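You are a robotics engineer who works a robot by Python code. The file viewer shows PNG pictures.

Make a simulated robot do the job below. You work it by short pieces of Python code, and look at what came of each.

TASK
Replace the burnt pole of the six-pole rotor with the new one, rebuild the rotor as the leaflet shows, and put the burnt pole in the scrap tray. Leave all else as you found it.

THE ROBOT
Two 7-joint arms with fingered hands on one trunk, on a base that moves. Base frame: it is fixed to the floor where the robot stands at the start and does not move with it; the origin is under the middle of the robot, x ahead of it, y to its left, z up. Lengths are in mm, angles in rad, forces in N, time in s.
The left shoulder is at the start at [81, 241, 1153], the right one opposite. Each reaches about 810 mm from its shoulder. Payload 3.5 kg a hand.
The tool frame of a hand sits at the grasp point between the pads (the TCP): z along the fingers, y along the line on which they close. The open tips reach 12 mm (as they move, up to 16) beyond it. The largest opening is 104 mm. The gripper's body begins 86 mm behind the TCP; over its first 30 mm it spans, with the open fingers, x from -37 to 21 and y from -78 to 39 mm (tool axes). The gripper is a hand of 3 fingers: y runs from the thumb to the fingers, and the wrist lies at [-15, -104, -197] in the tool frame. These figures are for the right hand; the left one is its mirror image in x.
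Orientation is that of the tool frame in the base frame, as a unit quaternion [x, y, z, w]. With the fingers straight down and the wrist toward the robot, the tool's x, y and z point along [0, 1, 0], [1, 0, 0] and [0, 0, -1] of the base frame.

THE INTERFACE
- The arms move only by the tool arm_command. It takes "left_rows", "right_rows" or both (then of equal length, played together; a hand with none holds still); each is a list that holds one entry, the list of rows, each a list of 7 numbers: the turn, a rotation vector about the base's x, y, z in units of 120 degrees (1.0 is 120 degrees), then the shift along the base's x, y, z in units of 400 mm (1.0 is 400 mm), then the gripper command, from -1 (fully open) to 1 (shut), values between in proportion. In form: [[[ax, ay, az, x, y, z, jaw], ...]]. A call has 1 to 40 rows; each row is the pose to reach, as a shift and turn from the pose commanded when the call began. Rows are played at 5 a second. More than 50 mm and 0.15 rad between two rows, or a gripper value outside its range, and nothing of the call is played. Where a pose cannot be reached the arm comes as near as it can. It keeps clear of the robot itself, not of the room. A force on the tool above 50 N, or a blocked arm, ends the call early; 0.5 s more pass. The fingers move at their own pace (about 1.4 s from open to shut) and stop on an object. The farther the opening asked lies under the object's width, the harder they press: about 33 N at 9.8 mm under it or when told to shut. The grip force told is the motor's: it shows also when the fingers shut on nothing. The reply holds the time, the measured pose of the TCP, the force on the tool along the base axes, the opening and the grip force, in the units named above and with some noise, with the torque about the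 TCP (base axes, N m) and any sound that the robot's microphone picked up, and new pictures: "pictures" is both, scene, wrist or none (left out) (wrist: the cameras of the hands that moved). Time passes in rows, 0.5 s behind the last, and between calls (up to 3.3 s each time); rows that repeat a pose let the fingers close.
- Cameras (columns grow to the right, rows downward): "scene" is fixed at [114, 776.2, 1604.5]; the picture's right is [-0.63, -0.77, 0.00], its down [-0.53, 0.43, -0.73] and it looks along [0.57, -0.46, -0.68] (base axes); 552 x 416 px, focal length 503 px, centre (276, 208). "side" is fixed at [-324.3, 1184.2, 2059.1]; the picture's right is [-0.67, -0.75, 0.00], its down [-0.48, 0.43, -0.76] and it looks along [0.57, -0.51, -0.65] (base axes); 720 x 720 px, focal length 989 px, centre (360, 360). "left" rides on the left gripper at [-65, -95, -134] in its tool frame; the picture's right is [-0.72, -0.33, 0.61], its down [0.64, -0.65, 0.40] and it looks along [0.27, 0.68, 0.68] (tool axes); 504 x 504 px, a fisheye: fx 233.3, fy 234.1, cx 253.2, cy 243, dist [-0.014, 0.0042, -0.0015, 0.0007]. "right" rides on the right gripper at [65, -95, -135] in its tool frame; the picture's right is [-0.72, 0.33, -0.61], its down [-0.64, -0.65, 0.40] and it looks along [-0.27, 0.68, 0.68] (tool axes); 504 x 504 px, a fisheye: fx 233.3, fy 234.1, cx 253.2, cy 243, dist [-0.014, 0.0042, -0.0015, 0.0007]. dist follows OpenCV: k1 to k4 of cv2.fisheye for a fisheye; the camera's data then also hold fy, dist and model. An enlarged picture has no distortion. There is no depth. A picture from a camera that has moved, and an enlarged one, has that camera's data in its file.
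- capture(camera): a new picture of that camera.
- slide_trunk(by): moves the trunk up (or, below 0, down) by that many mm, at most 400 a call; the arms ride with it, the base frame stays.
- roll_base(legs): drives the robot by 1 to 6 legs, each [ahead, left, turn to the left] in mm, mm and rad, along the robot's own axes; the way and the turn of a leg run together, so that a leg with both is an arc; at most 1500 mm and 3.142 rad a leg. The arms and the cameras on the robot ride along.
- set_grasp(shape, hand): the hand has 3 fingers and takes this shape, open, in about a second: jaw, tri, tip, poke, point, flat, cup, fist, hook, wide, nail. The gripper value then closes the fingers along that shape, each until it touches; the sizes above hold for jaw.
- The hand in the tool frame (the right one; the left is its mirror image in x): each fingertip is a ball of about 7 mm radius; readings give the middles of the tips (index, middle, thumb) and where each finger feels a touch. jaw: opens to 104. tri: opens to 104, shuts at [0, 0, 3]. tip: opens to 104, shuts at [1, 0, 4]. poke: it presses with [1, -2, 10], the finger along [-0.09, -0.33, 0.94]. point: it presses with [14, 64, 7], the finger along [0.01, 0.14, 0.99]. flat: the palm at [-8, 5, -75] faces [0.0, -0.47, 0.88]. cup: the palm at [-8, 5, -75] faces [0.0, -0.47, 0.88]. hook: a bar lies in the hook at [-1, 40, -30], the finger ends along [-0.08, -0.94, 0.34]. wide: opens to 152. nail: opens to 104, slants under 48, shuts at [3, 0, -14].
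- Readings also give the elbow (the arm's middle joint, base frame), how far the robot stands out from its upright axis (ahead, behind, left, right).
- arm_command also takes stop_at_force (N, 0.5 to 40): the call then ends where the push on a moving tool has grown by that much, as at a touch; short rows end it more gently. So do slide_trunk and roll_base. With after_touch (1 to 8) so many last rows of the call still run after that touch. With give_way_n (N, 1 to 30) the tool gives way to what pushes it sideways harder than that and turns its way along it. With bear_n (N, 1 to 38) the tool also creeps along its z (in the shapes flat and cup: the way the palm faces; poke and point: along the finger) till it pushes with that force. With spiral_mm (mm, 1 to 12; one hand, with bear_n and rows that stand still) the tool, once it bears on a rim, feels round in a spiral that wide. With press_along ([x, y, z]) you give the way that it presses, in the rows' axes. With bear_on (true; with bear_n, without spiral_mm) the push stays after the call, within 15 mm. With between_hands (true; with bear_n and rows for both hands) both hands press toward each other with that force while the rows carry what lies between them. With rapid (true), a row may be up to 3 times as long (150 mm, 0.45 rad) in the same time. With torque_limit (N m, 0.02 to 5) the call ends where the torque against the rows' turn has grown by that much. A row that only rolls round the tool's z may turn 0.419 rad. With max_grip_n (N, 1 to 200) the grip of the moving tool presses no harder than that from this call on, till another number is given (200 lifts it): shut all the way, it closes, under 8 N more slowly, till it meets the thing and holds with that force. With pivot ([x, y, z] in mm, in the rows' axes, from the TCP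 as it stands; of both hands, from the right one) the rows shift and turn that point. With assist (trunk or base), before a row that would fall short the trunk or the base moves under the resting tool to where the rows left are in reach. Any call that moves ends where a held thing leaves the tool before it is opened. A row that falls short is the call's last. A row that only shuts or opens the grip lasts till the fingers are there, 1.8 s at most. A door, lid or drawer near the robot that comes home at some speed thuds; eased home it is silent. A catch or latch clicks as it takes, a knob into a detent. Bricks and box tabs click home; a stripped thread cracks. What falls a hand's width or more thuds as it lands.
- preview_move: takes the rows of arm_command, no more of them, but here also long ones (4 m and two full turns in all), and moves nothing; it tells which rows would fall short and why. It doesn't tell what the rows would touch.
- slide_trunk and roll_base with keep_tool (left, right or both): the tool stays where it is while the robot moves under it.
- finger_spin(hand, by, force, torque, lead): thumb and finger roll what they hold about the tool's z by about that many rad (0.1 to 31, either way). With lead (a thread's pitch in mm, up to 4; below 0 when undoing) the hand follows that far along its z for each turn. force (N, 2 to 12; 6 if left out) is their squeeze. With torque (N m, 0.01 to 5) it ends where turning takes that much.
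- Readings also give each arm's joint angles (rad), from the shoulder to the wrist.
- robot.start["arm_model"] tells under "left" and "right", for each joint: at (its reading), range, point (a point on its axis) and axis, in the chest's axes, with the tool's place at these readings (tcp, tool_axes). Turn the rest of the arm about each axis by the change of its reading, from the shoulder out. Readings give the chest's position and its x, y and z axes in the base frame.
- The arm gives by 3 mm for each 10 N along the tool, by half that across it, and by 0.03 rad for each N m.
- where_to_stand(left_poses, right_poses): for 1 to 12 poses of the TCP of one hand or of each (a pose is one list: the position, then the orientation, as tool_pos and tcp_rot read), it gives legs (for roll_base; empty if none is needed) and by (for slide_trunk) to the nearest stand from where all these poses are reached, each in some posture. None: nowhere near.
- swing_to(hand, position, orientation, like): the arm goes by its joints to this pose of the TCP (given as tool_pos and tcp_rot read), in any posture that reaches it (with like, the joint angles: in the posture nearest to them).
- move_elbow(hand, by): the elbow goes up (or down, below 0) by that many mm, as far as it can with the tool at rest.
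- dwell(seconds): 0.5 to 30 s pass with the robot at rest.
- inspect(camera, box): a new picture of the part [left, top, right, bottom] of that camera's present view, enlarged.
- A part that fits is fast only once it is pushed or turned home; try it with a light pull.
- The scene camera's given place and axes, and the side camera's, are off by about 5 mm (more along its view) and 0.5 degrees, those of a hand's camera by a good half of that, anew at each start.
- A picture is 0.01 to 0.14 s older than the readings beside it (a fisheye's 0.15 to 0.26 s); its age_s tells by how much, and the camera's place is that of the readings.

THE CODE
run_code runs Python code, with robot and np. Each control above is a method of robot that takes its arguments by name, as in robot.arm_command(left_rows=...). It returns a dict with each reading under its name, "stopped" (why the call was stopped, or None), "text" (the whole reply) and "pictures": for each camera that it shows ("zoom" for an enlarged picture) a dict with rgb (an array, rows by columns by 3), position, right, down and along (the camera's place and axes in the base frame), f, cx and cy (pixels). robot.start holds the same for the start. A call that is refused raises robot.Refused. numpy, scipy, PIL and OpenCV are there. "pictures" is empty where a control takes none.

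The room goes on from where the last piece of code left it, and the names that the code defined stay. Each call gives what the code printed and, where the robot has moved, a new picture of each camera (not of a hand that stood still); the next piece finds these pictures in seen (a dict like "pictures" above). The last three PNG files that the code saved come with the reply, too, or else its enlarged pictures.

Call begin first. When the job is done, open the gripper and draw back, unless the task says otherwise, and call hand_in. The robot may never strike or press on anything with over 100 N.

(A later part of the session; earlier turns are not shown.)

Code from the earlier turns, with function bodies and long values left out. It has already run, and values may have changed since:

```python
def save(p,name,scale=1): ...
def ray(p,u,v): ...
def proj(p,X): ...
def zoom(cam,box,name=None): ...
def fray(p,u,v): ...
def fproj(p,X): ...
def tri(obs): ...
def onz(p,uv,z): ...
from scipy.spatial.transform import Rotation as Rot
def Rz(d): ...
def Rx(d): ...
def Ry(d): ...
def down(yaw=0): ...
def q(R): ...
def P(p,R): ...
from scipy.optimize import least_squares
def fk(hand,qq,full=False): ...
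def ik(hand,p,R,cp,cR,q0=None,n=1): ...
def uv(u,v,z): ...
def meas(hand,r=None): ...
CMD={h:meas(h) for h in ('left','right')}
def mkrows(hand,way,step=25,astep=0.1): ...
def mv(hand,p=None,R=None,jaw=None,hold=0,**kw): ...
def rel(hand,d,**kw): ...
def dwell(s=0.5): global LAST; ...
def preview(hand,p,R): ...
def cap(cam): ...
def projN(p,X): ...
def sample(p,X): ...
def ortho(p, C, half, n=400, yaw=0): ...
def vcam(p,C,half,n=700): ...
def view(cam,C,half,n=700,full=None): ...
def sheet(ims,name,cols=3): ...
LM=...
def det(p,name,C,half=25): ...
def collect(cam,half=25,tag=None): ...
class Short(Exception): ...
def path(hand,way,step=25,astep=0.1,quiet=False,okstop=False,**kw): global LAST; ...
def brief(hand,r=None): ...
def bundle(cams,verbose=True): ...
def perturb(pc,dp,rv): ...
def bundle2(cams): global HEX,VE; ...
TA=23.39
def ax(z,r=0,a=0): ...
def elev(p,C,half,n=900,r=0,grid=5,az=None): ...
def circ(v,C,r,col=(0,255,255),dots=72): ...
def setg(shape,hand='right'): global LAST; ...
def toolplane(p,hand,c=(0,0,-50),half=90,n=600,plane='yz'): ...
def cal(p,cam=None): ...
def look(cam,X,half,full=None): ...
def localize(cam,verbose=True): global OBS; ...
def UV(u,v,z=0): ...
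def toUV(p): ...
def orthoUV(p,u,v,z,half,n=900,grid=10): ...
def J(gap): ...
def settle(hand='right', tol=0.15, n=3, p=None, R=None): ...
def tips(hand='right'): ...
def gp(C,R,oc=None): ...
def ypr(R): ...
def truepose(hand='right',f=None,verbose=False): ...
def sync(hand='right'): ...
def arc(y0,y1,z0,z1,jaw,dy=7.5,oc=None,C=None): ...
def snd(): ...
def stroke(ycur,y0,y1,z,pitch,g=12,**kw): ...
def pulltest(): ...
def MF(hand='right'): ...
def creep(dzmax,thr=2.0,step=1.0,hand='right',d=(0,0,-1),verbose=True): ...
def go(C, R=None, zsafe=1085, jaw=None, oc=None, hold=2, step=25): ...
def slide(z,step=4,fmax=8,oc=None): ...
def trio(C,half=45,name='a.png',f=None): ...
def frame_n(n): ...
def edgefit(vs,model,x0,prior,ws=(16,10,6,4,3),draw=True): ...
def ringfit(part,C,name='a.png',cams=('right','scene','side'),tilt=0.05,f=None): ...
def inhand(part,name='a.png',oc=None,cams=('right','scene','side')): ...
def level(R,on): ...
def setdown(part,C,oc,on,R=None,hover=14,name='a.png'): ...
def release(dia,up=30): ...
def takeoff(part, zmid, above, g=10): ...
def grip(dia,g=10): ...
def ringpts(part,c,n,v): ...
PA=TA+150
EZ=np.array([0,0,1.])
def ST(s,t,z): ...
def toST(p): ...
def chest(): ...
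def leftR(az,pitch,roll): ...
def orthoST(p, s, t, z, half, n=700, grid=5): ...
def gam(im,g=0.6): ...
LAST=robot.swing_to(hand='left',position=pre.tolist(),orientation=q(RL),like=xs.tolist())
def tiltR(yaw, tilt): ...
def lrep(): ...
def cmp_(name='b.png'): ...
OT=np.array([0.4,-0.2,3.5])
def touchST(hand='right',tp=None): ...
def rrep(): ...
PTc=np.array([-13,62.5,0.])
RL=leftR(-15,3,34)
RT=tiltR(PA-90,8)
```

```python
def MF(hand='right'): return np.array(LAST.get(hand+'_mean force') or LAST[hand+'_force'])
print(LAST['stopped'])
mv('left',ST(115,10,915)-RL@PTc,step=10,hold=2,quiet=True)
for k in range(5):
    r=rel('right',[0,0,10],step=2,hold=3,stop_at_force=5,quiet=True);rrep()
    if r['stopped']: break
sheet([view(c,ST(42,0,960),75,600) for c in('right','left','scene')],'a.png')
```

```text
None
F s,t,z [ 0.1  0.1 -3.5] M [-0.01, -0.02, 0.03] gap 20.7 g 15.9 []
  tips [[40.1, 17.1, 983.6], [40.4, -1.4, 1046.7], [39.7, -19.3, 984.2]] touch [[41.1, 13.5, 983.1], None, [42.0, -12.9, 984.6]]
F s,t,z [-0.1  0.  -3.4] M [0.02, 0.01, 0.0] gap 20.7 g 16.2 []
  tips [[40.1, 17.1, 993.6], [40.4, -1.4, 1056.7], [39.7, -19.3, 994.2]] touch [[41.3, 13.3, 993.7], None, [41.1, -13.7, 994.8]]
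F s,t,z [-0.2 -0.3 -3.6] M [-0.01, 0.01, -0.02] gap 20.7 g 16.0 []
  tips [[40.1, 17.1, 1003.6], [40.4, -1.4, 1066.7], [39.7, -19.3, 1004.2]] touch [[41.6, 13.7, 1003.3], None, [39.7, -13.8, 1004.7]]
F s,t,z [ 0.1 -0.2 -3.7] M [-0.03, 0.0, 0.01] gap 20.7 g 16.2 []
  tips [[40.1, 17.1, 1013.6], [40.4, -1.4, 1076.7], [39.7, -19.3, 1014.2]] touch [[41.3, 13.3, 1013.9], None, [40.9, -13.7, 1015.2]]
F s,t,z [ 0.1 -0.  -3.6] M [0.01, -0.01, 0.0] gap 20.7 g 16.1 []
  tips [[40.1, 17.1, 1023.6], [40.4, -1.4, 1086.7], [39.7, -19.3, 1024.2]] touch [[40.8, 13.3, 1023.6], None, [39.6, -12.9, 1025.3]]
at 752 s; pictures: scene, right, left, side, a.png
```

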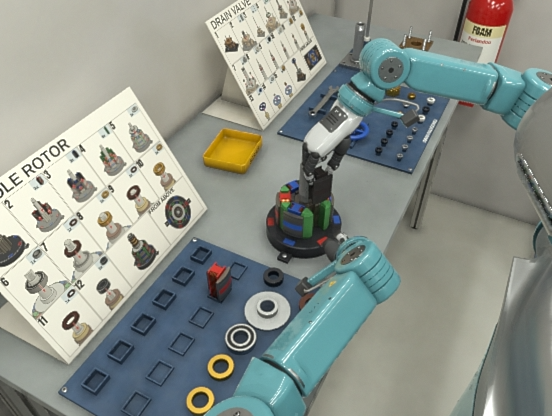

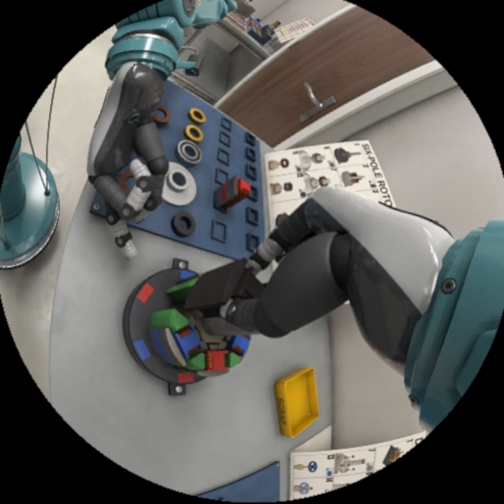

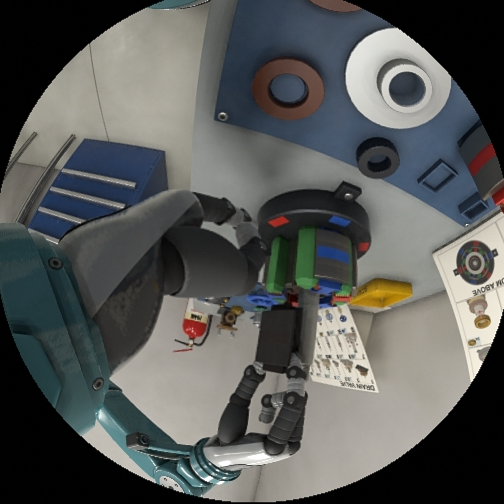

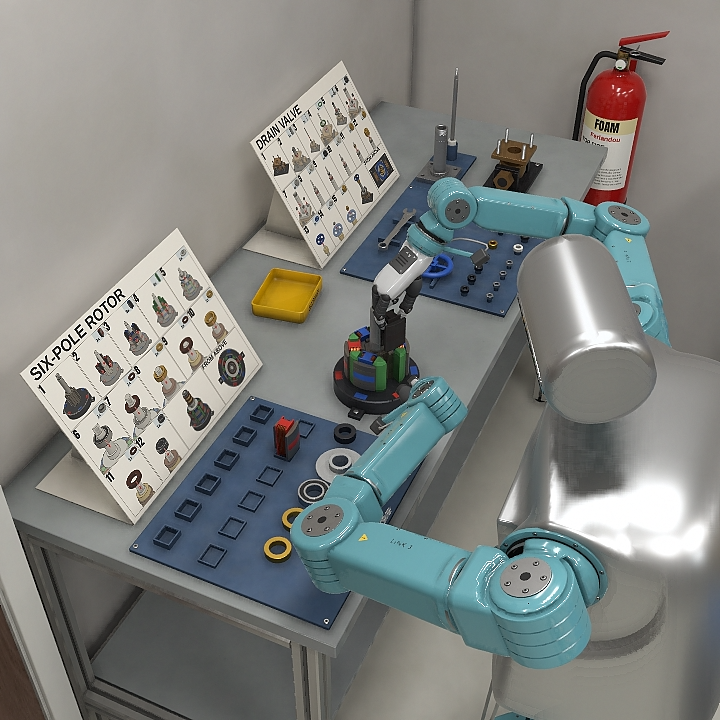

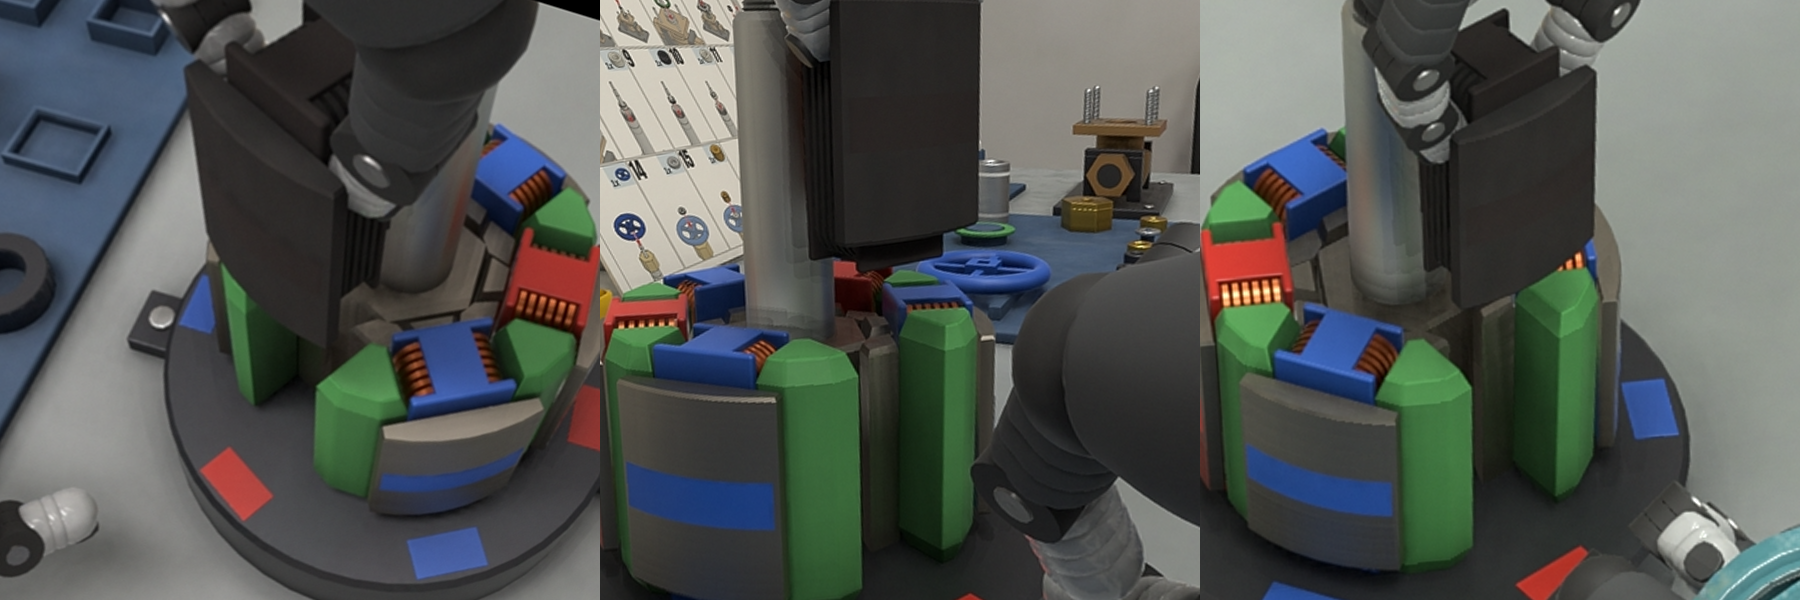

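```python
mv('right',gp(ST(62,0,1035),RT,OT),step=8,quiet=True)
PB=UV(665,-150,0)
mv('right',gp(PB+[0,0,1035],RT,OT),step=15,quiet=True)
mv('right',gp(PB+[0,0,922],RT,OT),step=10,hold=3,stop_at_force=3);rrep()
hit=creep(16,thr=3.0);print(CMD['right'][0]+RT@OT)
trio(PB+[0,0,890],60);
```

```text
t760.7 right p[671.  124.9 925.2] ypr[83.4  0.2 -8.2] F[-0.6, -0.5, -2.5] mF[-0.24, -0.15, -3.75] M[-0.02, -0.01, 0.05] gap20.9 grip16.3 stop:None
    right_touch: [[0.1, 12.5, 4.1], -, [0.2, -14.0, 2.3]]
F s,t,z [ 0.2 -0.2 -3.8] M [-0.02, -0.01, 0.05] gap 20.9 g 16.3 []
  tips [[-37.4, -122.4, 921.6], [-37.1, -140.9, 984.7], [-37.8, -158.8, 922.2]] touch [[-36.5, -126.6, 921.4], None, [-36.2, -153.1, 923.2]]
creep False f0 [-0.04  0.21 -3.78] [(924.5, [0.0, -0.1, 0.6]), (923.5, [-0.4, 0.3, 0.4]), (922.5, [-0.0, -0.2, 0.1]), (921.5, [0.0, -0.4, 0.6]), (920.5, [-0.0, 0.0, 0.2]), (919.5, [0.3, 0.2, 0.5]), (918.5, [0.2, -0.1, 0.2]), (917.5, [0.1, -0.6, 0.2]), (916.5, [-0.1, -0.3, 0.2]), (915.5, [-0.2, -0.5, 0.3]), (914.5, [0.0, -0.1, -0.1]), (913.5, [-0.1, -0.1, 0.0]), (912.5, [0.1, -0.3, 0.1]), (911.5, [-0.2, -0.3, 0.5]), (910.5, [0.2, -0.2, 0.6]), (909.5, [0.4, 0.4, 2.4])] []
[669.901 126.323 906.   ]
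at 776 s; pictures: scene, right, side, a.png
```

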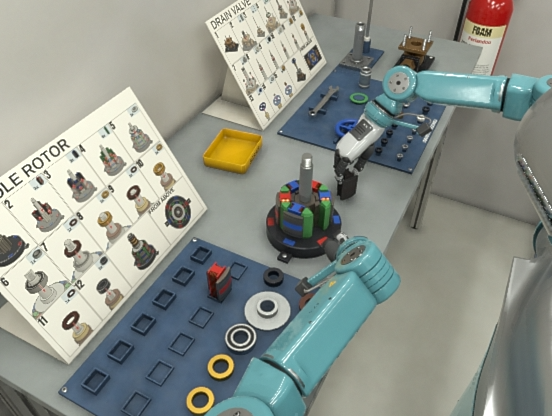

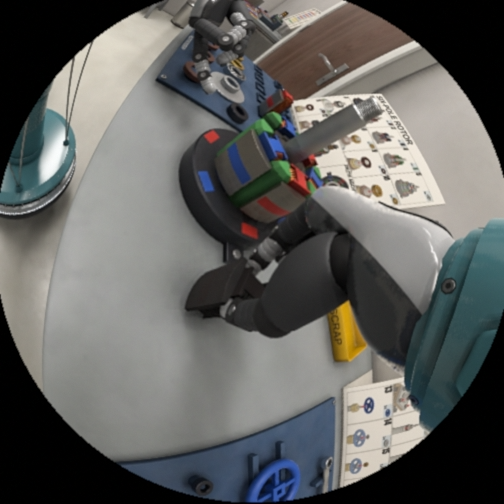

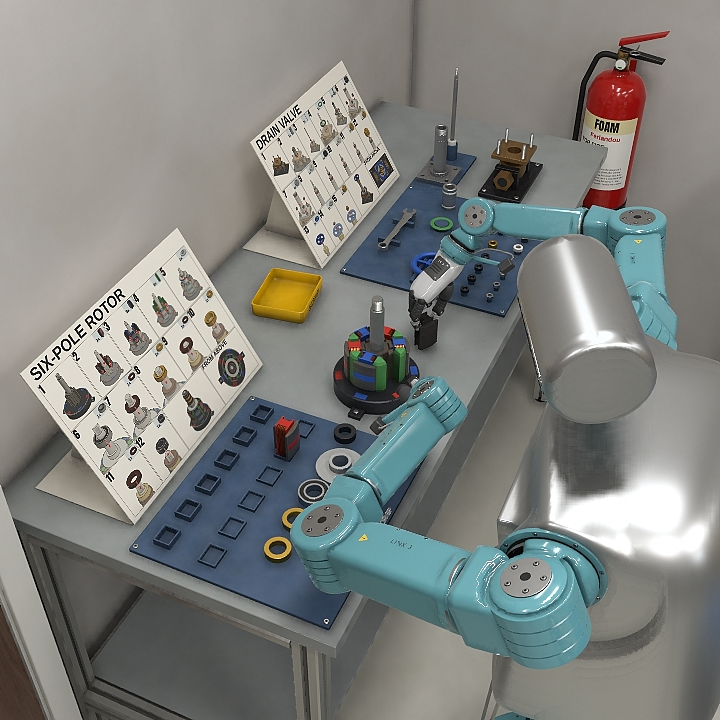

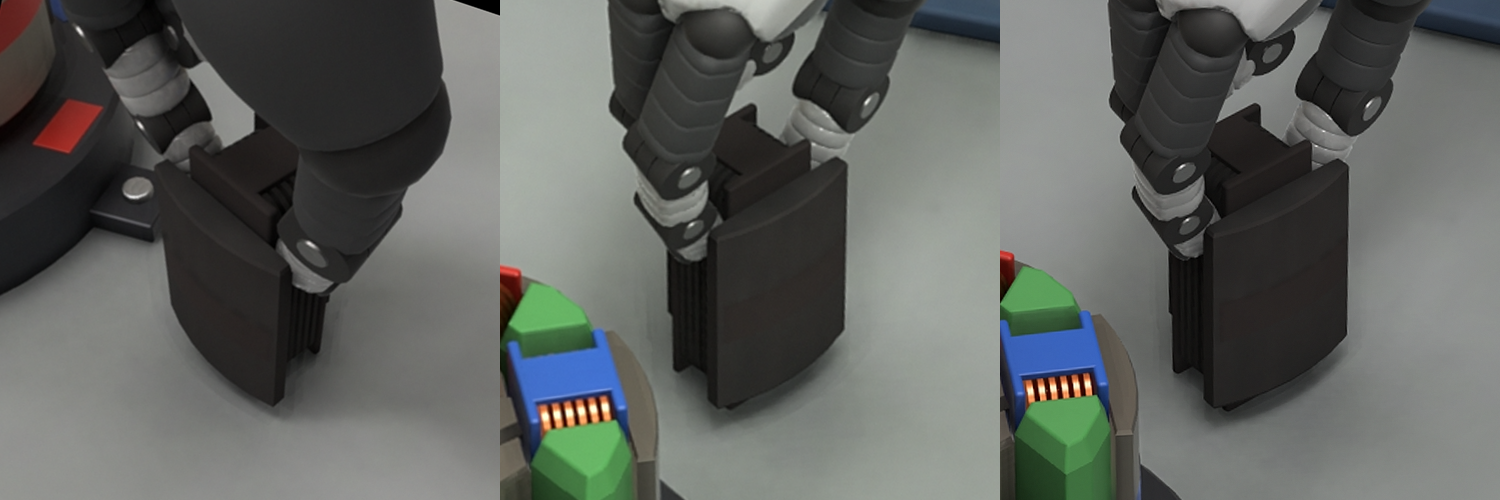

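```python
rel('right',[0,0,-0.9],hold=3,quiet=True);rrep()
BURNT=(CMD['right'][0].copy(),CMD['right'][1].copy())
mv('right',jaw=J(22),hold=4,quiet=True);mv('right',jaw=J(30),hold=4,quiet=True);mv('right',jaw=J(42),hold=4,quiet=True);rrep()
rel('right',[0,0,50],step=6,hold=1,stop_at_force=3,quiet=True)
R=down(20)
rel('right',[0,0,130],quiet=True)
mv('right',gp(ST(-22,-36,1090),R),R,hold=3,quiet=True);dwell()
f=localize('right');print(toST(cal(f)['position']))
pr1=look('right',ST(35,0,945),42,f)
sheet([gam(orthoST(pr1,35,0,950,35)),gam(orthoST(pr1,35,0,941,35))],'a.png')
sheet([view('scene',PB+[0,0,885],50,500),view('scene',ST(35,0,925),50,500),view('left',ST(35,0,925),50,500)],'b.png')
```

```text
F s,t,z [-0.5  0.6 -0.6] M [0.0, 0.02, -0.03] gap 21.0 g 15.8 []
  tips [[-37.4, -122.4, 904.7], [-37.1, -140.9, 967.8], [-37.8, -158.8, 905.3]] touch [[-36.0, -126.2, 904.9], None, [-37.1, -154.2, 906.2]]
F s,t,z [ 0.1 -0.1  0.2] M [0.0, 0.0, 0.01] gap 40.2 g 0.0 []
  tips [[-36.5, -111.0, 904.9], [-38.6, -142.9, 957.9], [-35.3, -166.3, 905.2]] touch []
loc right ['eBR', 'vF', 'b0', 'r1', 'b2'] [ 0.84 -0.94 -0.41  0.93 -0.97 -0.52] res 0.37
[  88.488  -20.113 1225.707]
at 789 s; pictures: scene, right, side, a.png, b.png
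```

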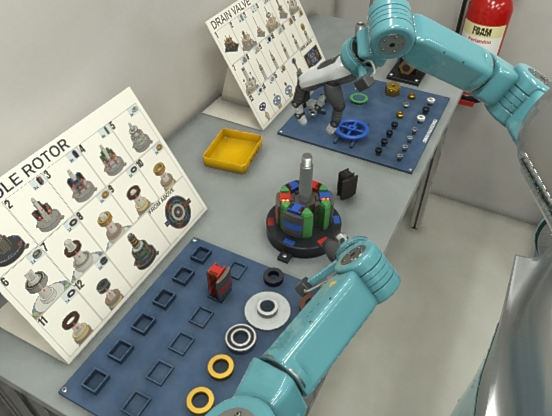

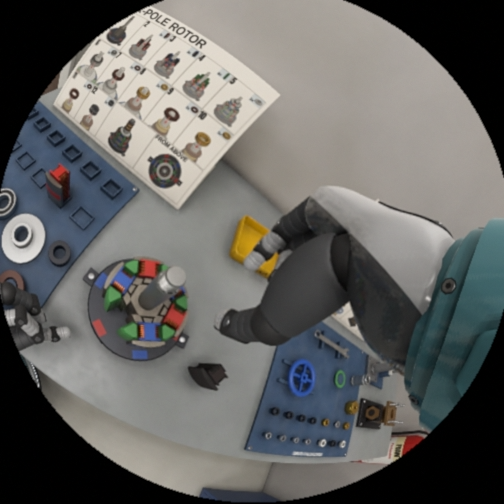

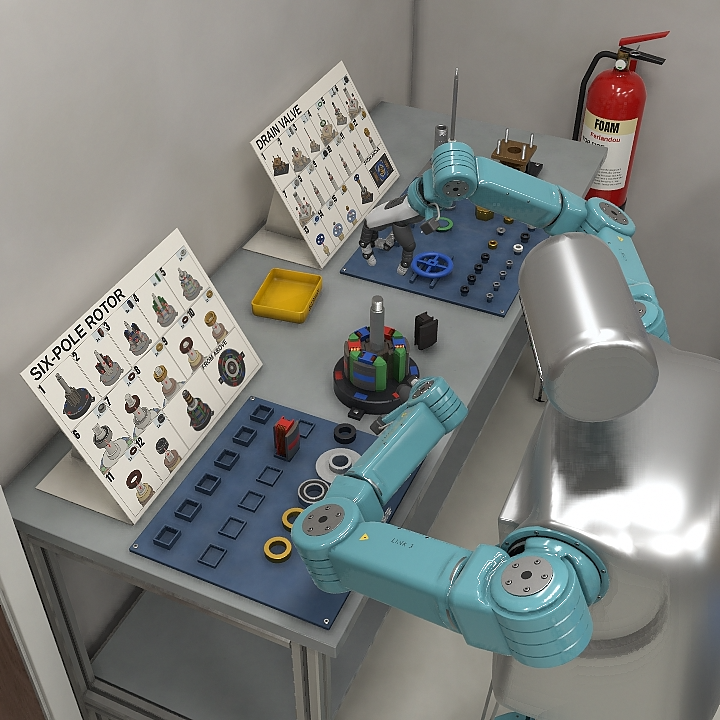

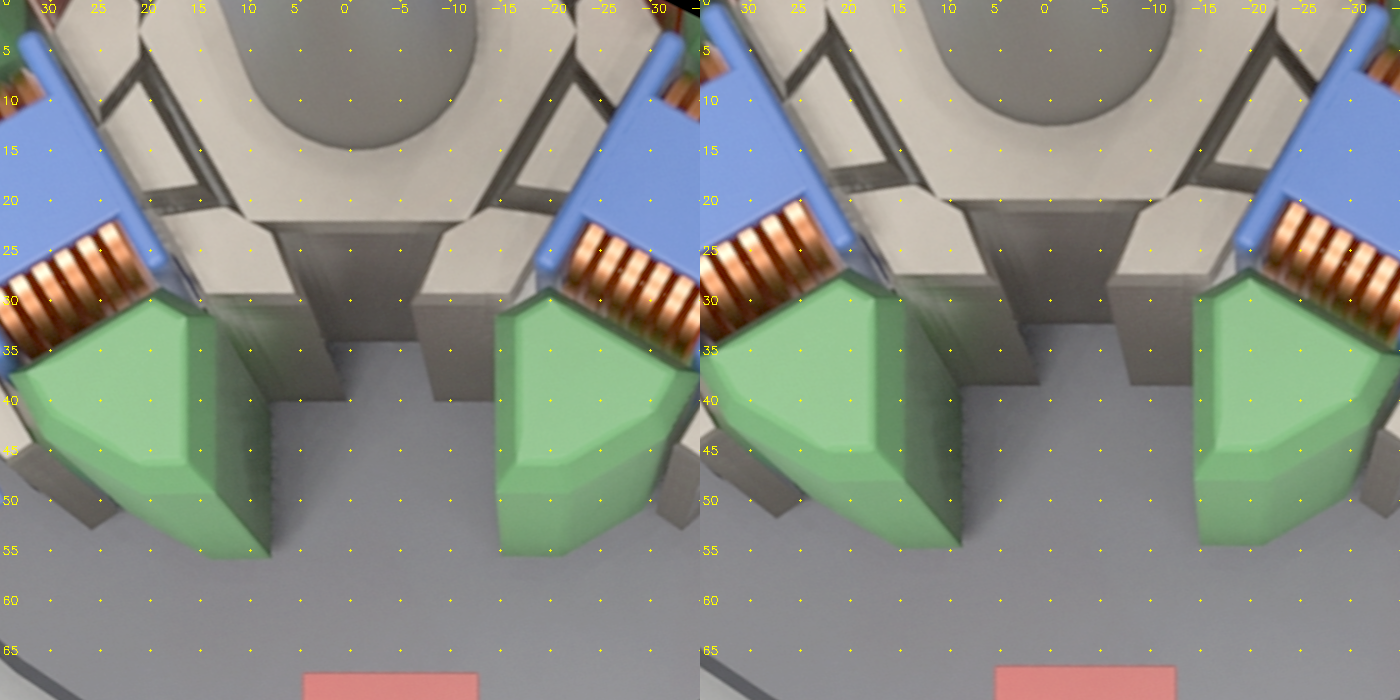

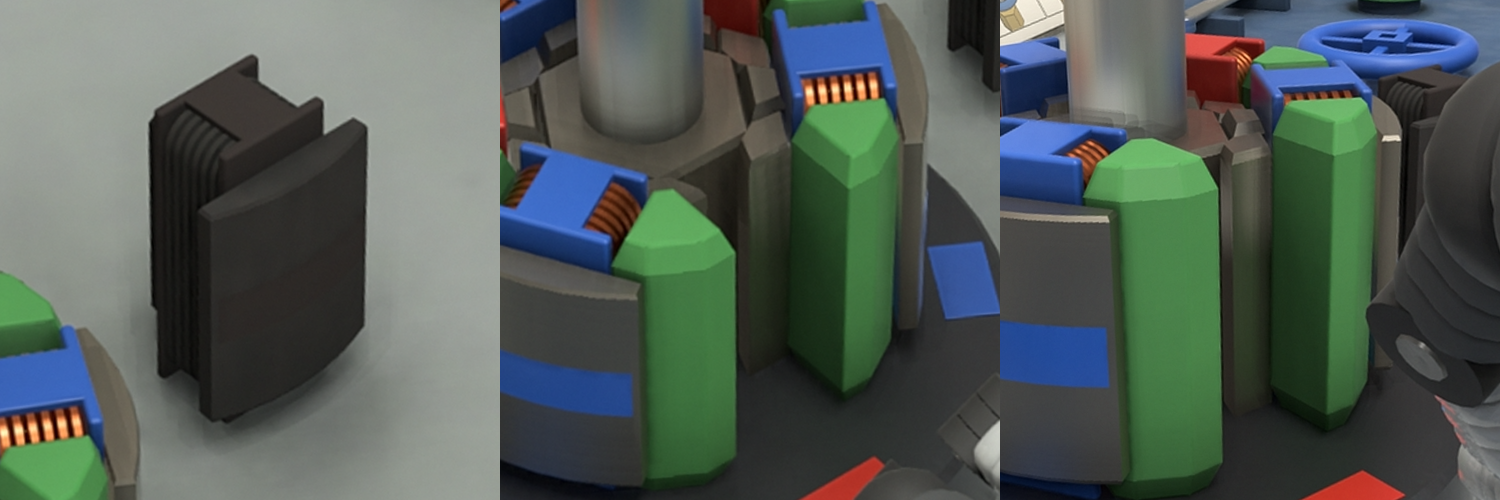

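```python
def poleB(az): 
    e=np.array([np.cos(np.radians(az)),np.sin(np.radians(az)),0]);return np.array([e,np.cross(e,EZ),EZ]).T
def shoe_s(t): return np.sqrt(58.**2-np.asarray(t)**2)-39.7
PD=dict(b0=-29.2,b1=-40.6,bt=18.2)
def poleedges():
    E=[]
    def seg(a,b,n1,n2,k=None):
        a=np.array(a,float);b=np.array(b,float);k=k or max(2,int(np.linalg.norm(b-a)/2.2));s=(np.arange(k)+.5)/k
        for x in s: E.append((a+(b-a)*x,(b-a)/np.linalg.norm(b-a),np.array(n1,float),np.array(n2,float)))
    ts=np.linspace(-20.8,20.8,7)
    for z,nz in((-8,1),(-62,-1)):
        for t0,t1 in zip(ts[:-1],ts[1:]):
            n=(39.7+shoe_s((t0+t1)/2),(t0+t1)/2,0)
            if nz<0: seg((shoe_s(t0),t0,z),(shoe_s(t1),t1,z),n,n)
    tb=np.linspace(-PD['bt'],PD['bt'],7)
    for z in(PD['b0'],PD['b1']):
        for t0,t1 in zip(tb[:-1],tb[1:]):
            n=(39.7+shoe_s((t0+t1)/2),(t0+t1)/2,0);seg((shoe_s(t0),t0,z),(shoe_s(t1),t1,z),n,n)
    for sg in(-1,1):
        t=sg*PD['bt'];n=(55,t,0);seg((shoe_s(t),t,PD['b0']),(shoe_s(t),t,PD['b1']),n,n)
        seg((10.7,sg*20.9,-9),(10.7,sg*20.9,-61),(0,sg,0),(0,sg,0))
        seg((14.3,sg*20.9,-9),(14.3,sg*20.9,-61),(0,-sg,0),(0,-sg,0))
        seg((-8,sg*7,0),(8,sg*7,0),(0,0,1),(0,0,1))
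    seg((10.7,-20,-8),(10.7,20,-8),(0,0,1),(0,0,1))
    seg((-10.5,-12.5,-.15),(-10.5,12.5,-.15),(0,0,1),(0,0,1))
    return E
def polemodel(c0,B0):
    E=poleedges();P=np.array([e[0] for e in E]);T=np.array([e[1] for e in E]);N=np.array([e[2]/np.linalg.norm(e[2]) for e in E]);vis={}
    def model(x,v):
        B=Rot.from_rotvec(x[3:6]).as_matrix()@B0;ref=np.array([0,0,-35.])
        W=c0+B0@ref+x[:3]+(P-ref)@B.T
        if id(v) not in vis:
            d=v['position']-W;d/=np.linalg.norm(d,axis=1)[:,None];vis[id(v)]=np.sum(d*(N@B.T),1)>0.12
        m=vis[id(v)];return W[m],(T@B.T)[m]
    return model
def polefit(c0,B0,cams,name='a.png',half=48,n=600,fs={}):
    vs=[view(c,c0+B0@[5,0,-33.],half,n,fs.get(c)) for c in cams]
    x,q_=edgefit(vs,polemodel(c0,B0),np.zeros(6),np.array([3,3,3,.05,.05,.05]),ws=(14,9,6,4,3))
    if name: sheet(vs,name,len(vs) if len(vs)<4 else 2)
    B=Rot.from_rotvec(x[3:]).as_matrix()@B0;c=c0+B0@[0,0,-35.]+x[:3]+B@[0,0,35.]
    print('pole d(s,t,z)',(B0.T@(c-c0)).round(2),'rot about s,t,z',np.degrees(B0.T@x[3:]).round(2),'q',round(q_,2));return c,B,vs
RN=tiltR(TA+90,8);NP=UV(768.45,213.55,928);BN=poleB(TA+180)
preview('right',gp(NP+BN@[1.6,0,160],RN,OT),RN)
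mv('right',gp(NP+BN@[1.6,0,160],RN,OT),RN,J(42),quiet=True);print(LAST['right_elbow'])
mv('right',gp(NP+BN@[1.6,0,45],RN,OT),step=15,hold=3,stop_at_force=4);print(toUV(LAST['right_elbow']),LAST['right_joint angles'])
f=localize('right');CMD['right']=truepose('right',f);print(BN.T@(CMD['right'][0]+CMD['right'][1]@OT-NP))
c,B,vs=polefit(NP,BN,('right','scene','side'),fs=dict(right=f))
```

```text
every row is in reach
right fingertips at the last pose, as now bent (base frame): [[608.0, 526.0, 1087.0], [622.0, 497.0, 1140.0], [630.0, 475.0, 1088.0]]
[515.6, 197.0, 1152.0]
t798.5 right p[618.7 501.1 977.3] ypr[113.3   0.3  -8. ] F[0.6, 0.3, -0.4] mF[-0.18, 0.21, -0.06] M[-0.02, 0.01, -0.01] gap40.6 grip0.1 stop:None
[ 530.642  -38.197 1092.5  ] [1.337, 0.539, -0.925, 1.389, 1.552, -1.401, -0.892]
loc right ['eBR', 'eFL'] [-0.05  0.59  0.1   1.55  0.66 -0.59] res 0.0
[ 1.182 -0.22  45.52 ]
pole d(s,t,z) [ 0.41 -0.01 -0.42] rot about s,t,z [ 0.57 -0.34 -0.8 ] q 0.69
at 799 s; pictures: scene, right, side, a.png
```

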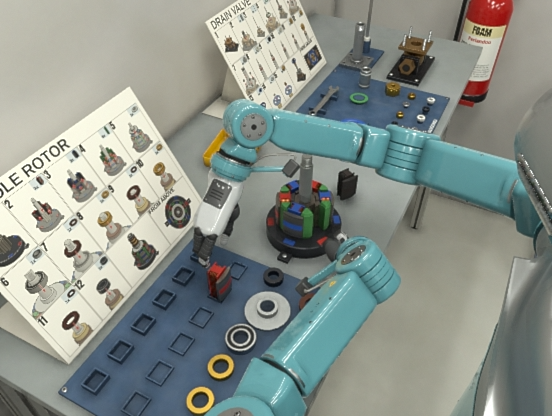

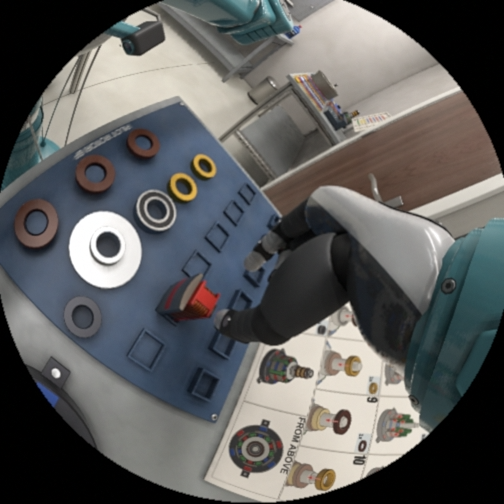

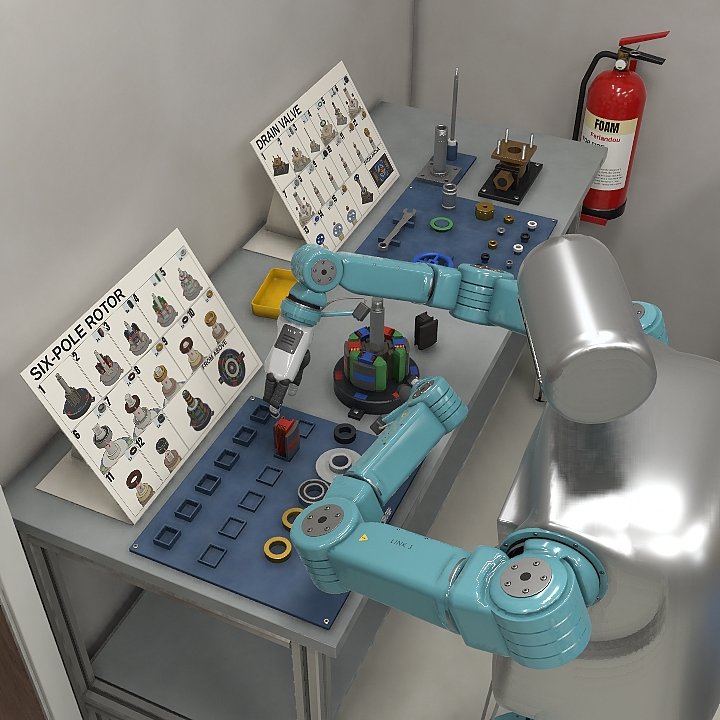

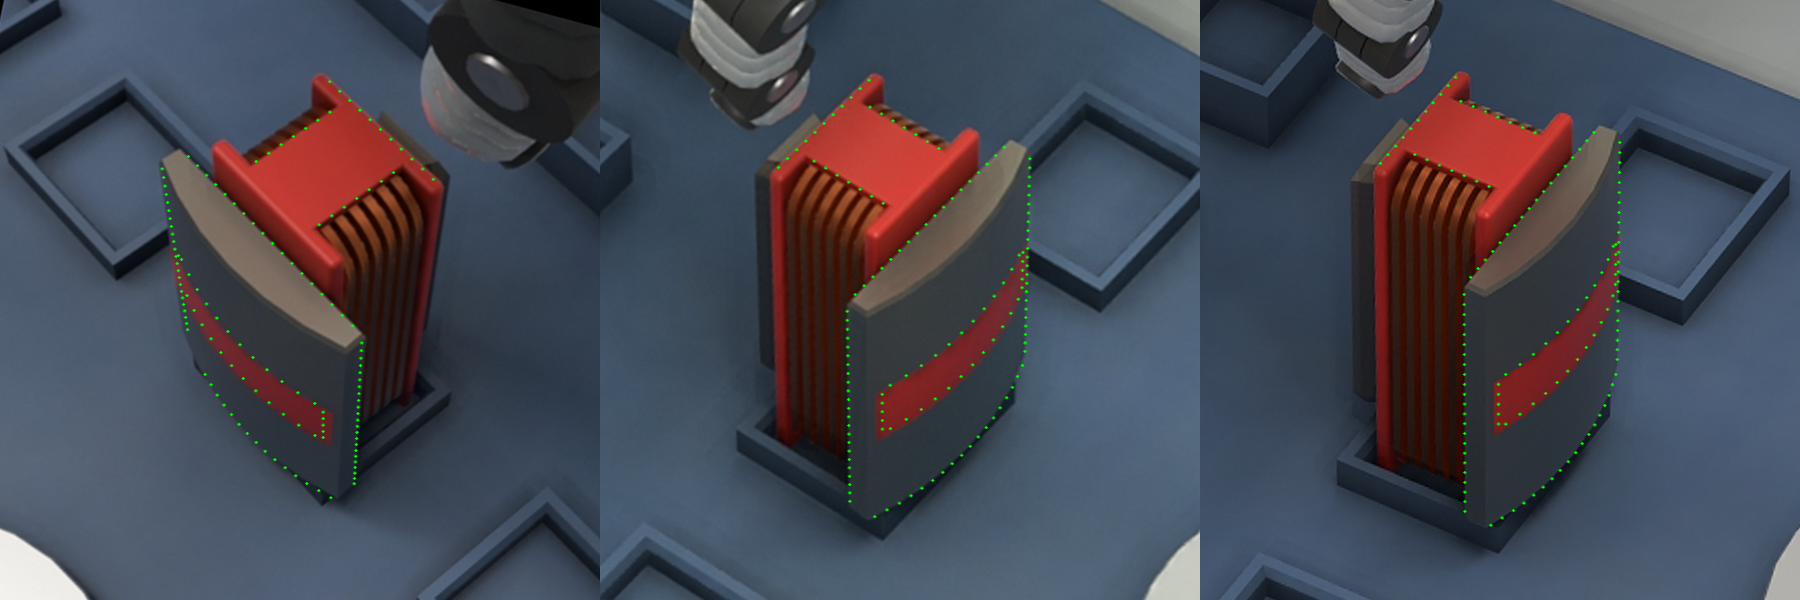

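```python
PD.update(b0=-29.5,b1=-41.2,bt=19.3)
LAST=robot.move_elbow(hand='right',by=90);print(toUV(LAST['right_elbow']),LAST['right_joint angles'])
c,B,vs=polefit(NP,BN,('scene','side'),name='b.png')
mv('right',gp(NP+BN@[1.8,0,16],RN,OT),RN,step=8,hold=3,stop_at_force=4,quiet=True);print(toUV(LAST['right_elbow']))
f=localize('right');CMD['right']=truepose('right',f);print(BN.T@(CMD['right'][0]+CMD['right'][1]@OT-NP))
c,B,vs=polefit(NP,BN,('right','scene','side'),fs=dict(right=f))
```

```text
[ 530.764  -60.586 1181.6  ] [1.747, 0.646, -1.611, 1.391, 2.016, -1.033, -0.974]
pole d(s,t,z) [0.87 0.64 0.43] rot about s,t,z [ 0.74 -0.48 -0.89] q 0.85
[ 532.322  -62.022 1164.8  ]
loc right ['eBR', 'eFL'] [ 0.09  0.9   0.17  1.12 -1.13  1.47] res 0.01
[ 1.408  0.065 15.059]
pole d(s,t,z) [ 0.57  0.14 -0.18] rot about s,t,z [ 0.53 -0.39 -0.69] q 0.75
at 802 s; pictures: scene, right, side, b.png, a.png
```

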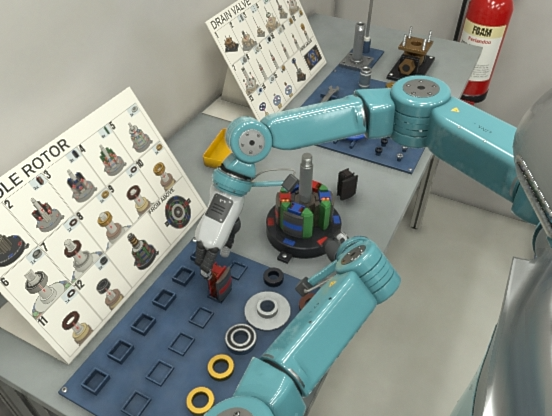

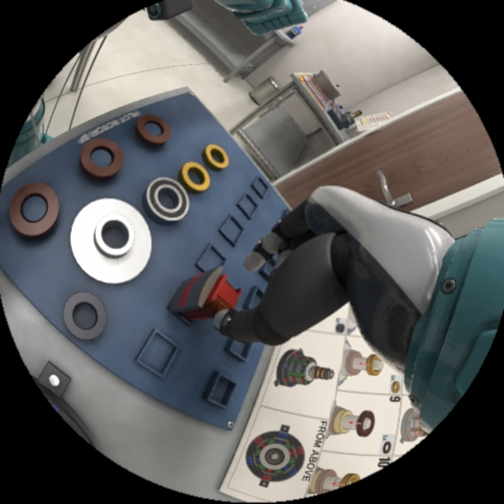

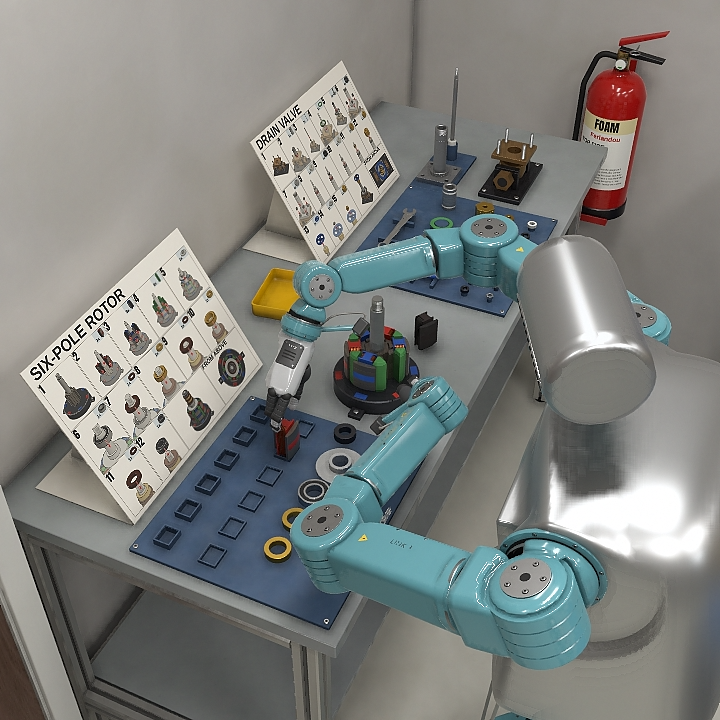

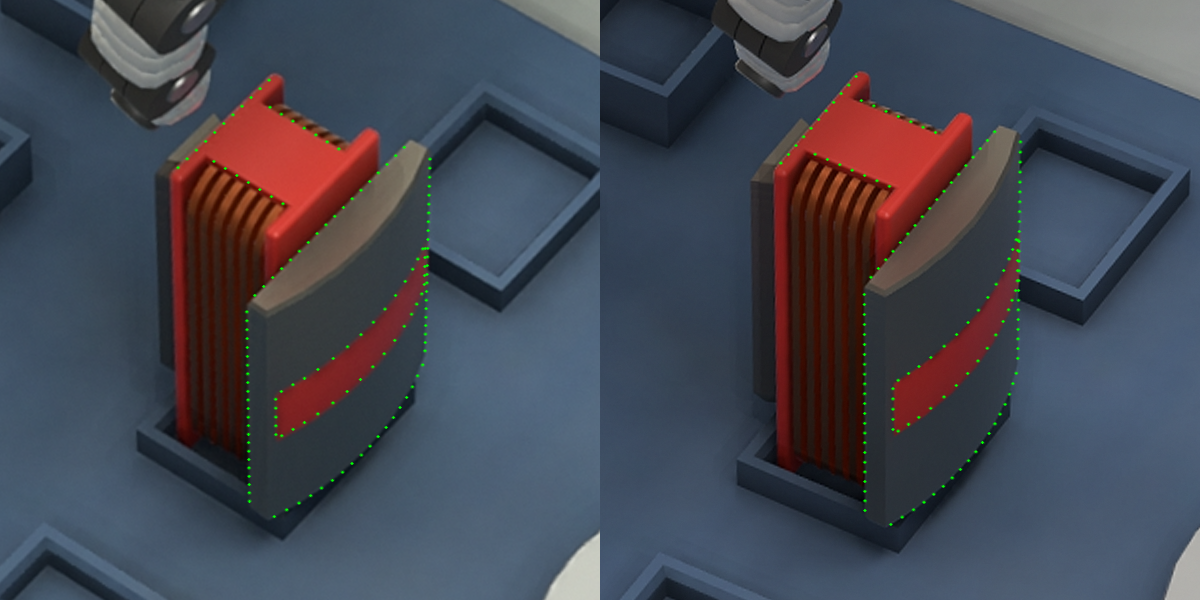

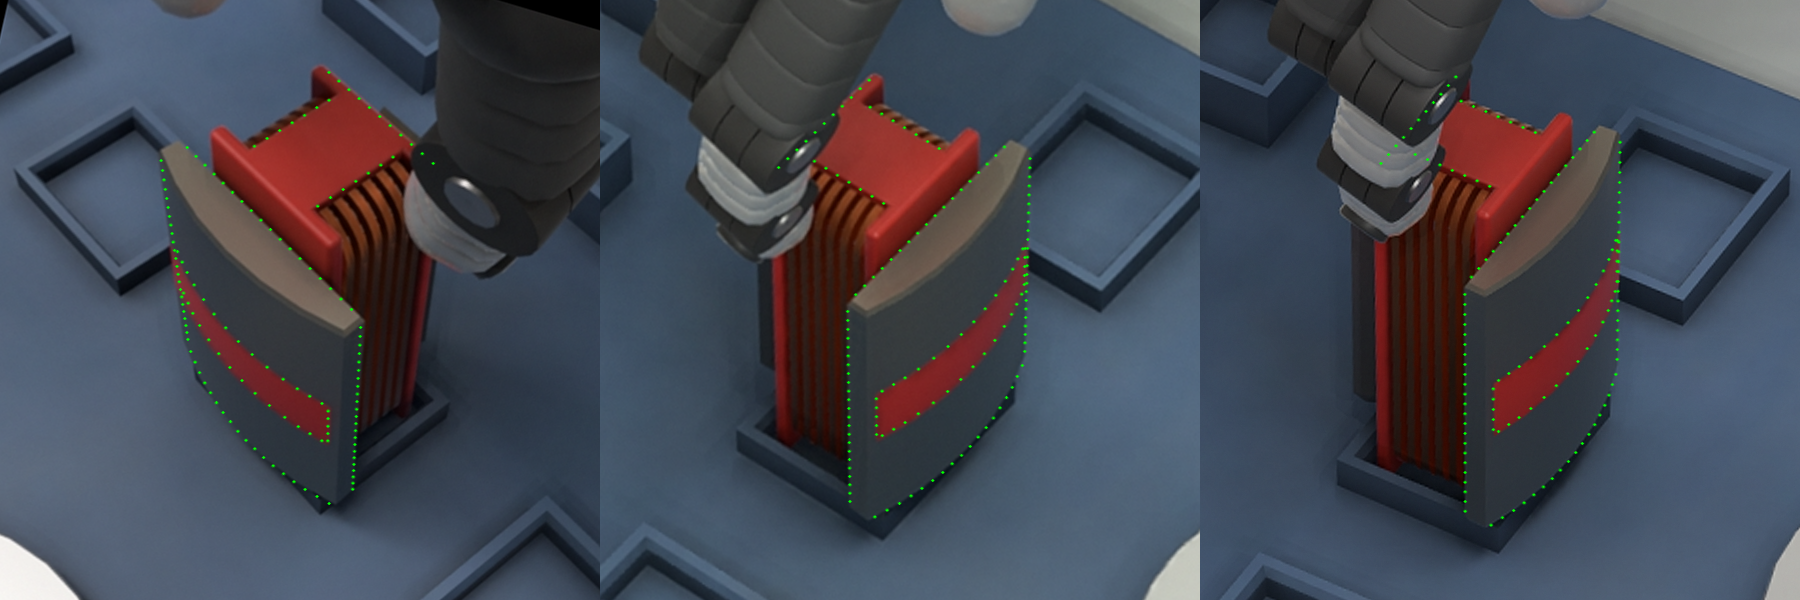

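```python
mv('right',gp(NP+BN@[2.1,0,-10.5],RN,OT),RN,step=4,hold=3,stop_at_force=3,quiet=True)
assert not LAST['stopped']
for g in (30,22,8):
    mv('right',jaw=J(g),hold=5,max_grip_n=17,quiet=True)
mv('right',hold=8);print(LAST['right_fingertips'])
rel('right',[0,0,12],step=2,hold=3,stop_at_force=7)
rel('right',[0,0,20],step=5,hold=3)
f=localize('right');CMD['right']=truepose('right',f);t,R=CMD['right']
c,B,vs=polefit(t+R@OT+BN@[-2,0,10],BN,('right','scene','side'),fs=dict(right=f))
PC,PBt=R.T@(c-t),R.T@B;print(PC,B.T@(t+R@OT-c))
```

```text
t811.0 right p[617.8 499.8 921.2] ypr[113.6   0.   -8. ] F[0.7, -0.6, -0.4] mF[-0.1, -0.59, -0.04] M[0.02, 0.01, -0.01] gap21.4 grip16.7 stop:None
    right_touch: [[0.1, 14.6, 3.5], -, [-0.2, -12.2, 2.2]]
[[0.1, 17.7, 3.7], [-9.2, -1.5, -57.2], [0.4, -17.6, 2.4]]
t813.0 right p[617.1 500.5 932.1] ypr[113.5   0.   -8. ] F[0.0, -0.4, -3.4] mF[-0.37, 0.31, -3.36] M[-0.02, -0.02, -0.03] gap21.5 grip17.6 stop:None
    right_touch: [[0.6, 14.0, 4.1], -, [-0.1, -12.5, 4.1]]
t814.5 right p[617.8 499.6 951.9] ypr[113.5   0.   -8. ] F[-1.0, 0.0, -3.4] mF[-0.18, -0.05, -3.43] M[0.01, 0.0, -0.01] gap21.5 grip16.8 stop:None
    right_touch: [[1.7, 13.3, 3.6], -, [-0.2, -12.9, 2.5]]
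loc right ['eBR', 'eFL'] [ 0.11  0.17  0.19  0.6  -0.08 -0.3 ] res 0.0
pole d(s,t,z) [0.78 1.44 0.25] rot about s,t,z [ 1.3  -0.07 -0.67] q 0.65
[-2.222  1.235 -6.482] [  1.217  -1.219 -10.276]
at 815 s; pictures: scene, right, side, a.png
```

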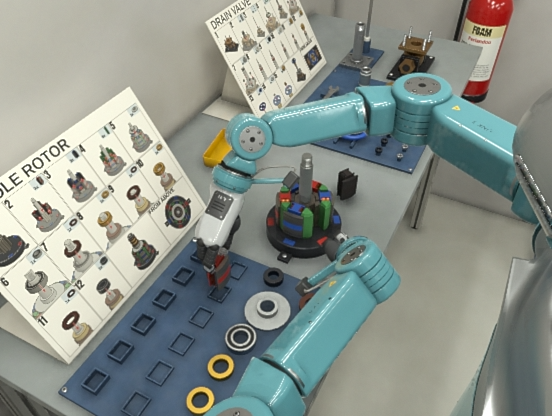

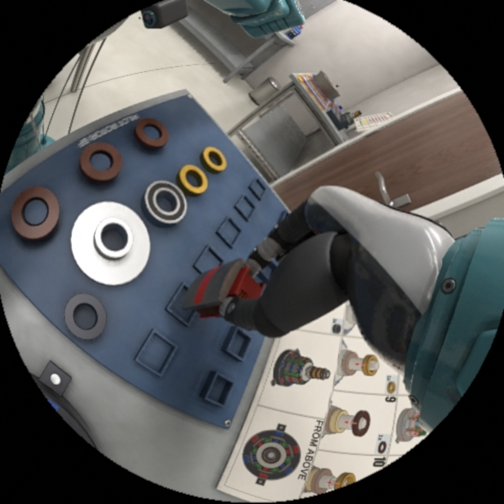

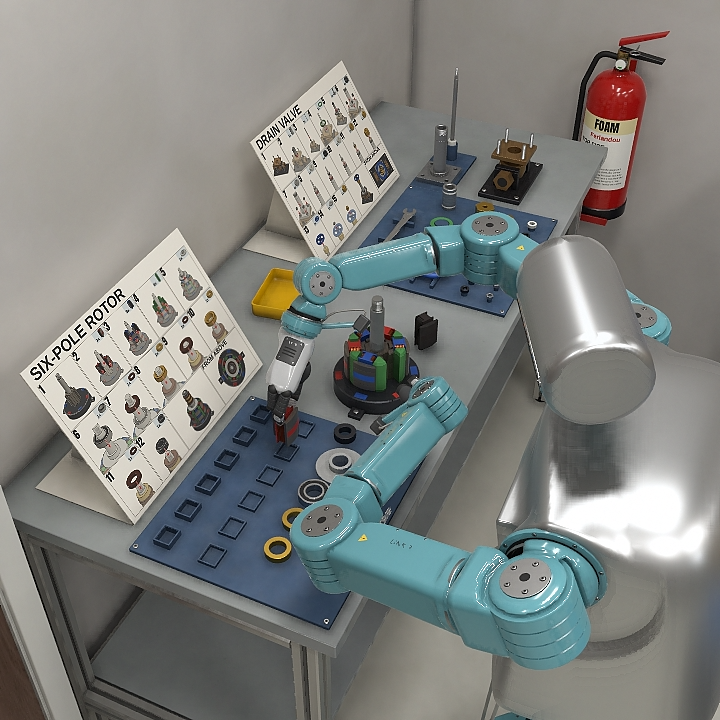

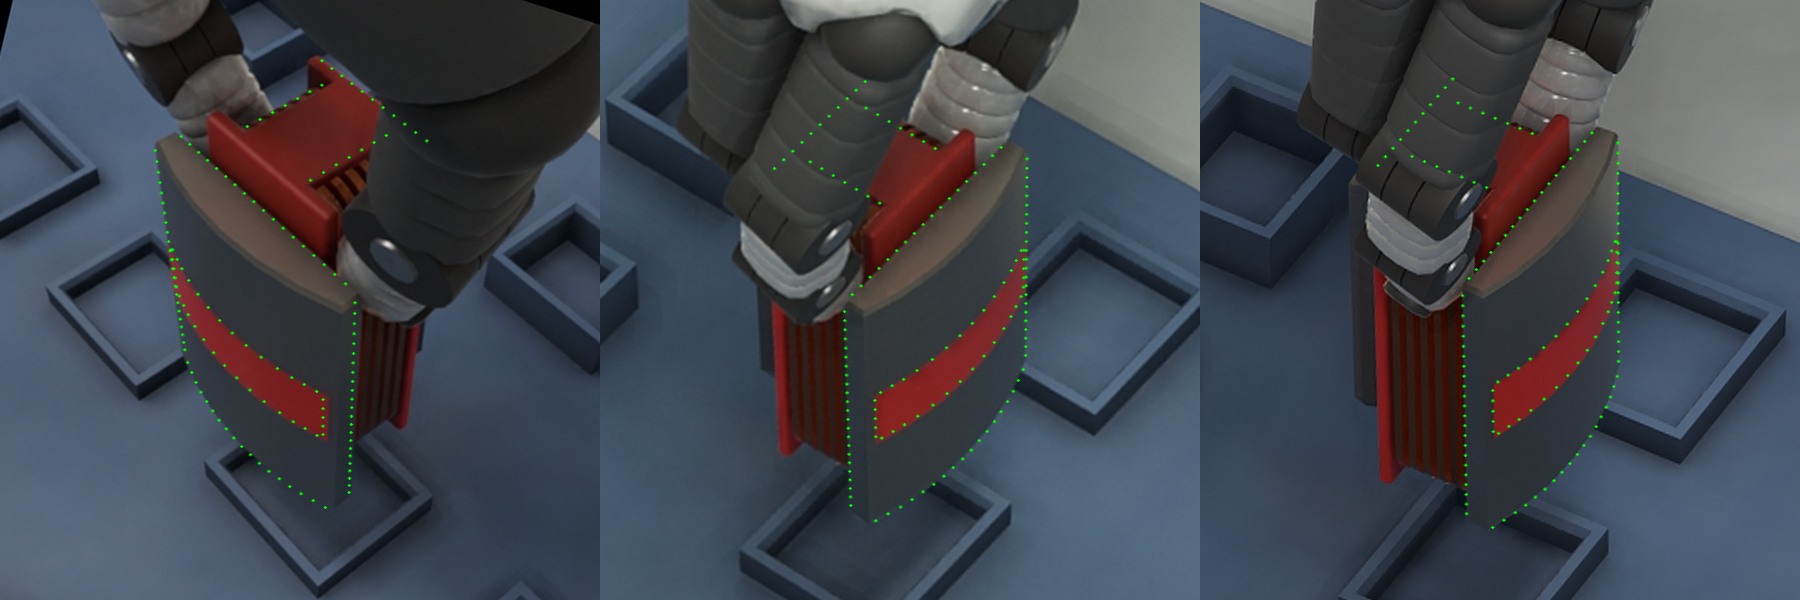

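```python
BS=poleB(PA)
def orth(R):
    U,_,V=np.linalg.svd(R);return U@V
def polepose(c,B):
    R=orth(B@PBt.T);return c-R@PC,R
rel('right',[0,0,1130-CMD['right'][0][2]],step=18,quiet=True)
p,R=polepose(ST(52,0,1138),BS);mv('right',p,R,step=15,astep=0.05,quiet=True)
p,R=polepose(ST(46,0,1060),BS);mv('right',p,R,step=10,quiet=True,stop_at_force=4)
p,R=polepose(ST(39.6,0,1050),BS);mv('right',p,R,step=5,quiet=True,stop_at_force=4)
p,R=polepose(ST(39.6,0,1030),BS);mv('right',p,R,step=5,hold=3,stop_at_force=3)
def localize2(cam,prior=(3,3,3,8,8,8)):
    f=cap(cam);fc=cal(f);ob=[]
    for n,C in LM.items():
        d=C-fc['position'];c=d@fc['along']/np.linalg.norm(d);u=fproj(fc,C)
        if c<0.45 or not(8<u[0]<496 and 8<u[1]<496): continue
        hf=16 if n[0] in 'ev' else 24
        p=look(cam,C,hf*1.4,f);u,im=det(p,n,C,hf)
        if u is not None: ob.append((n,cal(p),u))
    def res(v):
        o=[]
        for n,pc,u in ob:
            pc=perturb(pc,v[:3],v[3:]/1000);d=ray(pc,*u);w=LM[n]-pc['position'];o.append((w-d*(w@d))/0.08)
        return np.r_[np.concatenate(o),v/np.array(prior)]
    s=least_squares(res,np.zeros(6),loss='soft_l1',f_scale=2);f['ve']=s.x;print('loc',cam,[o[0] for o in ob],s.x.round(2),(np.linalg.norm(s.fun[:-6].reshape(-1,3),axis=1)*.08).round(2));return f
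fl=localize2('left')
f=localize('right');CMD['right']=truepose('right',f);t,R=CMD['right']
c,B,vs=polefit(ST(39.6,0,1030),BS,('right','scene','side'),fs=dict(right=f))
c2,B2,vs=polefit(ST(39.6,0,1030),BS,('right','scene','side','left'),fs=dict(right=f,left=fl),name='b.png')
```

```text
t826.9 right p[ 609.7  272.1 1024.6] ypr[84.2 -1.4 -8.1] F[0.3, -0.5, -4.1] mF[-0.03, 0.11, -3.66] M[0.0, 0.01, 0.01] gap21.5 grip17.0 stop:None
    right_touch: [[1.3, 14.0, 4.6], -, [1.3, -13.1, 3.0]]
loc left ['eFR', 'eBR', 'b0', 'r1', 'r5'] [-1.82 -2.81 -1.52  6.58 -2.31 -2.3 ] [0.02 0.04 0.03 0.02 0.09]
loc right ['eFR', 'eBR', 'eBL', 'r1', 'b2', 'r3'] [ 0.89  0.38  1.08 -1.11  0.83 -0.84] res 0.25
pole d(s,t,z) [ 0.08 -1.03  0.17] rot about s,t,z [ 0.07  0.09 -0.3 ] q 0.79
pole d(s,t,z) [ 0.12 -1.03  0.19] rot about s,t,z [ 0.02  0.11 -0.43] q 0.8
at 827 s; pictures: scene, right, side, a.png, b.png
```

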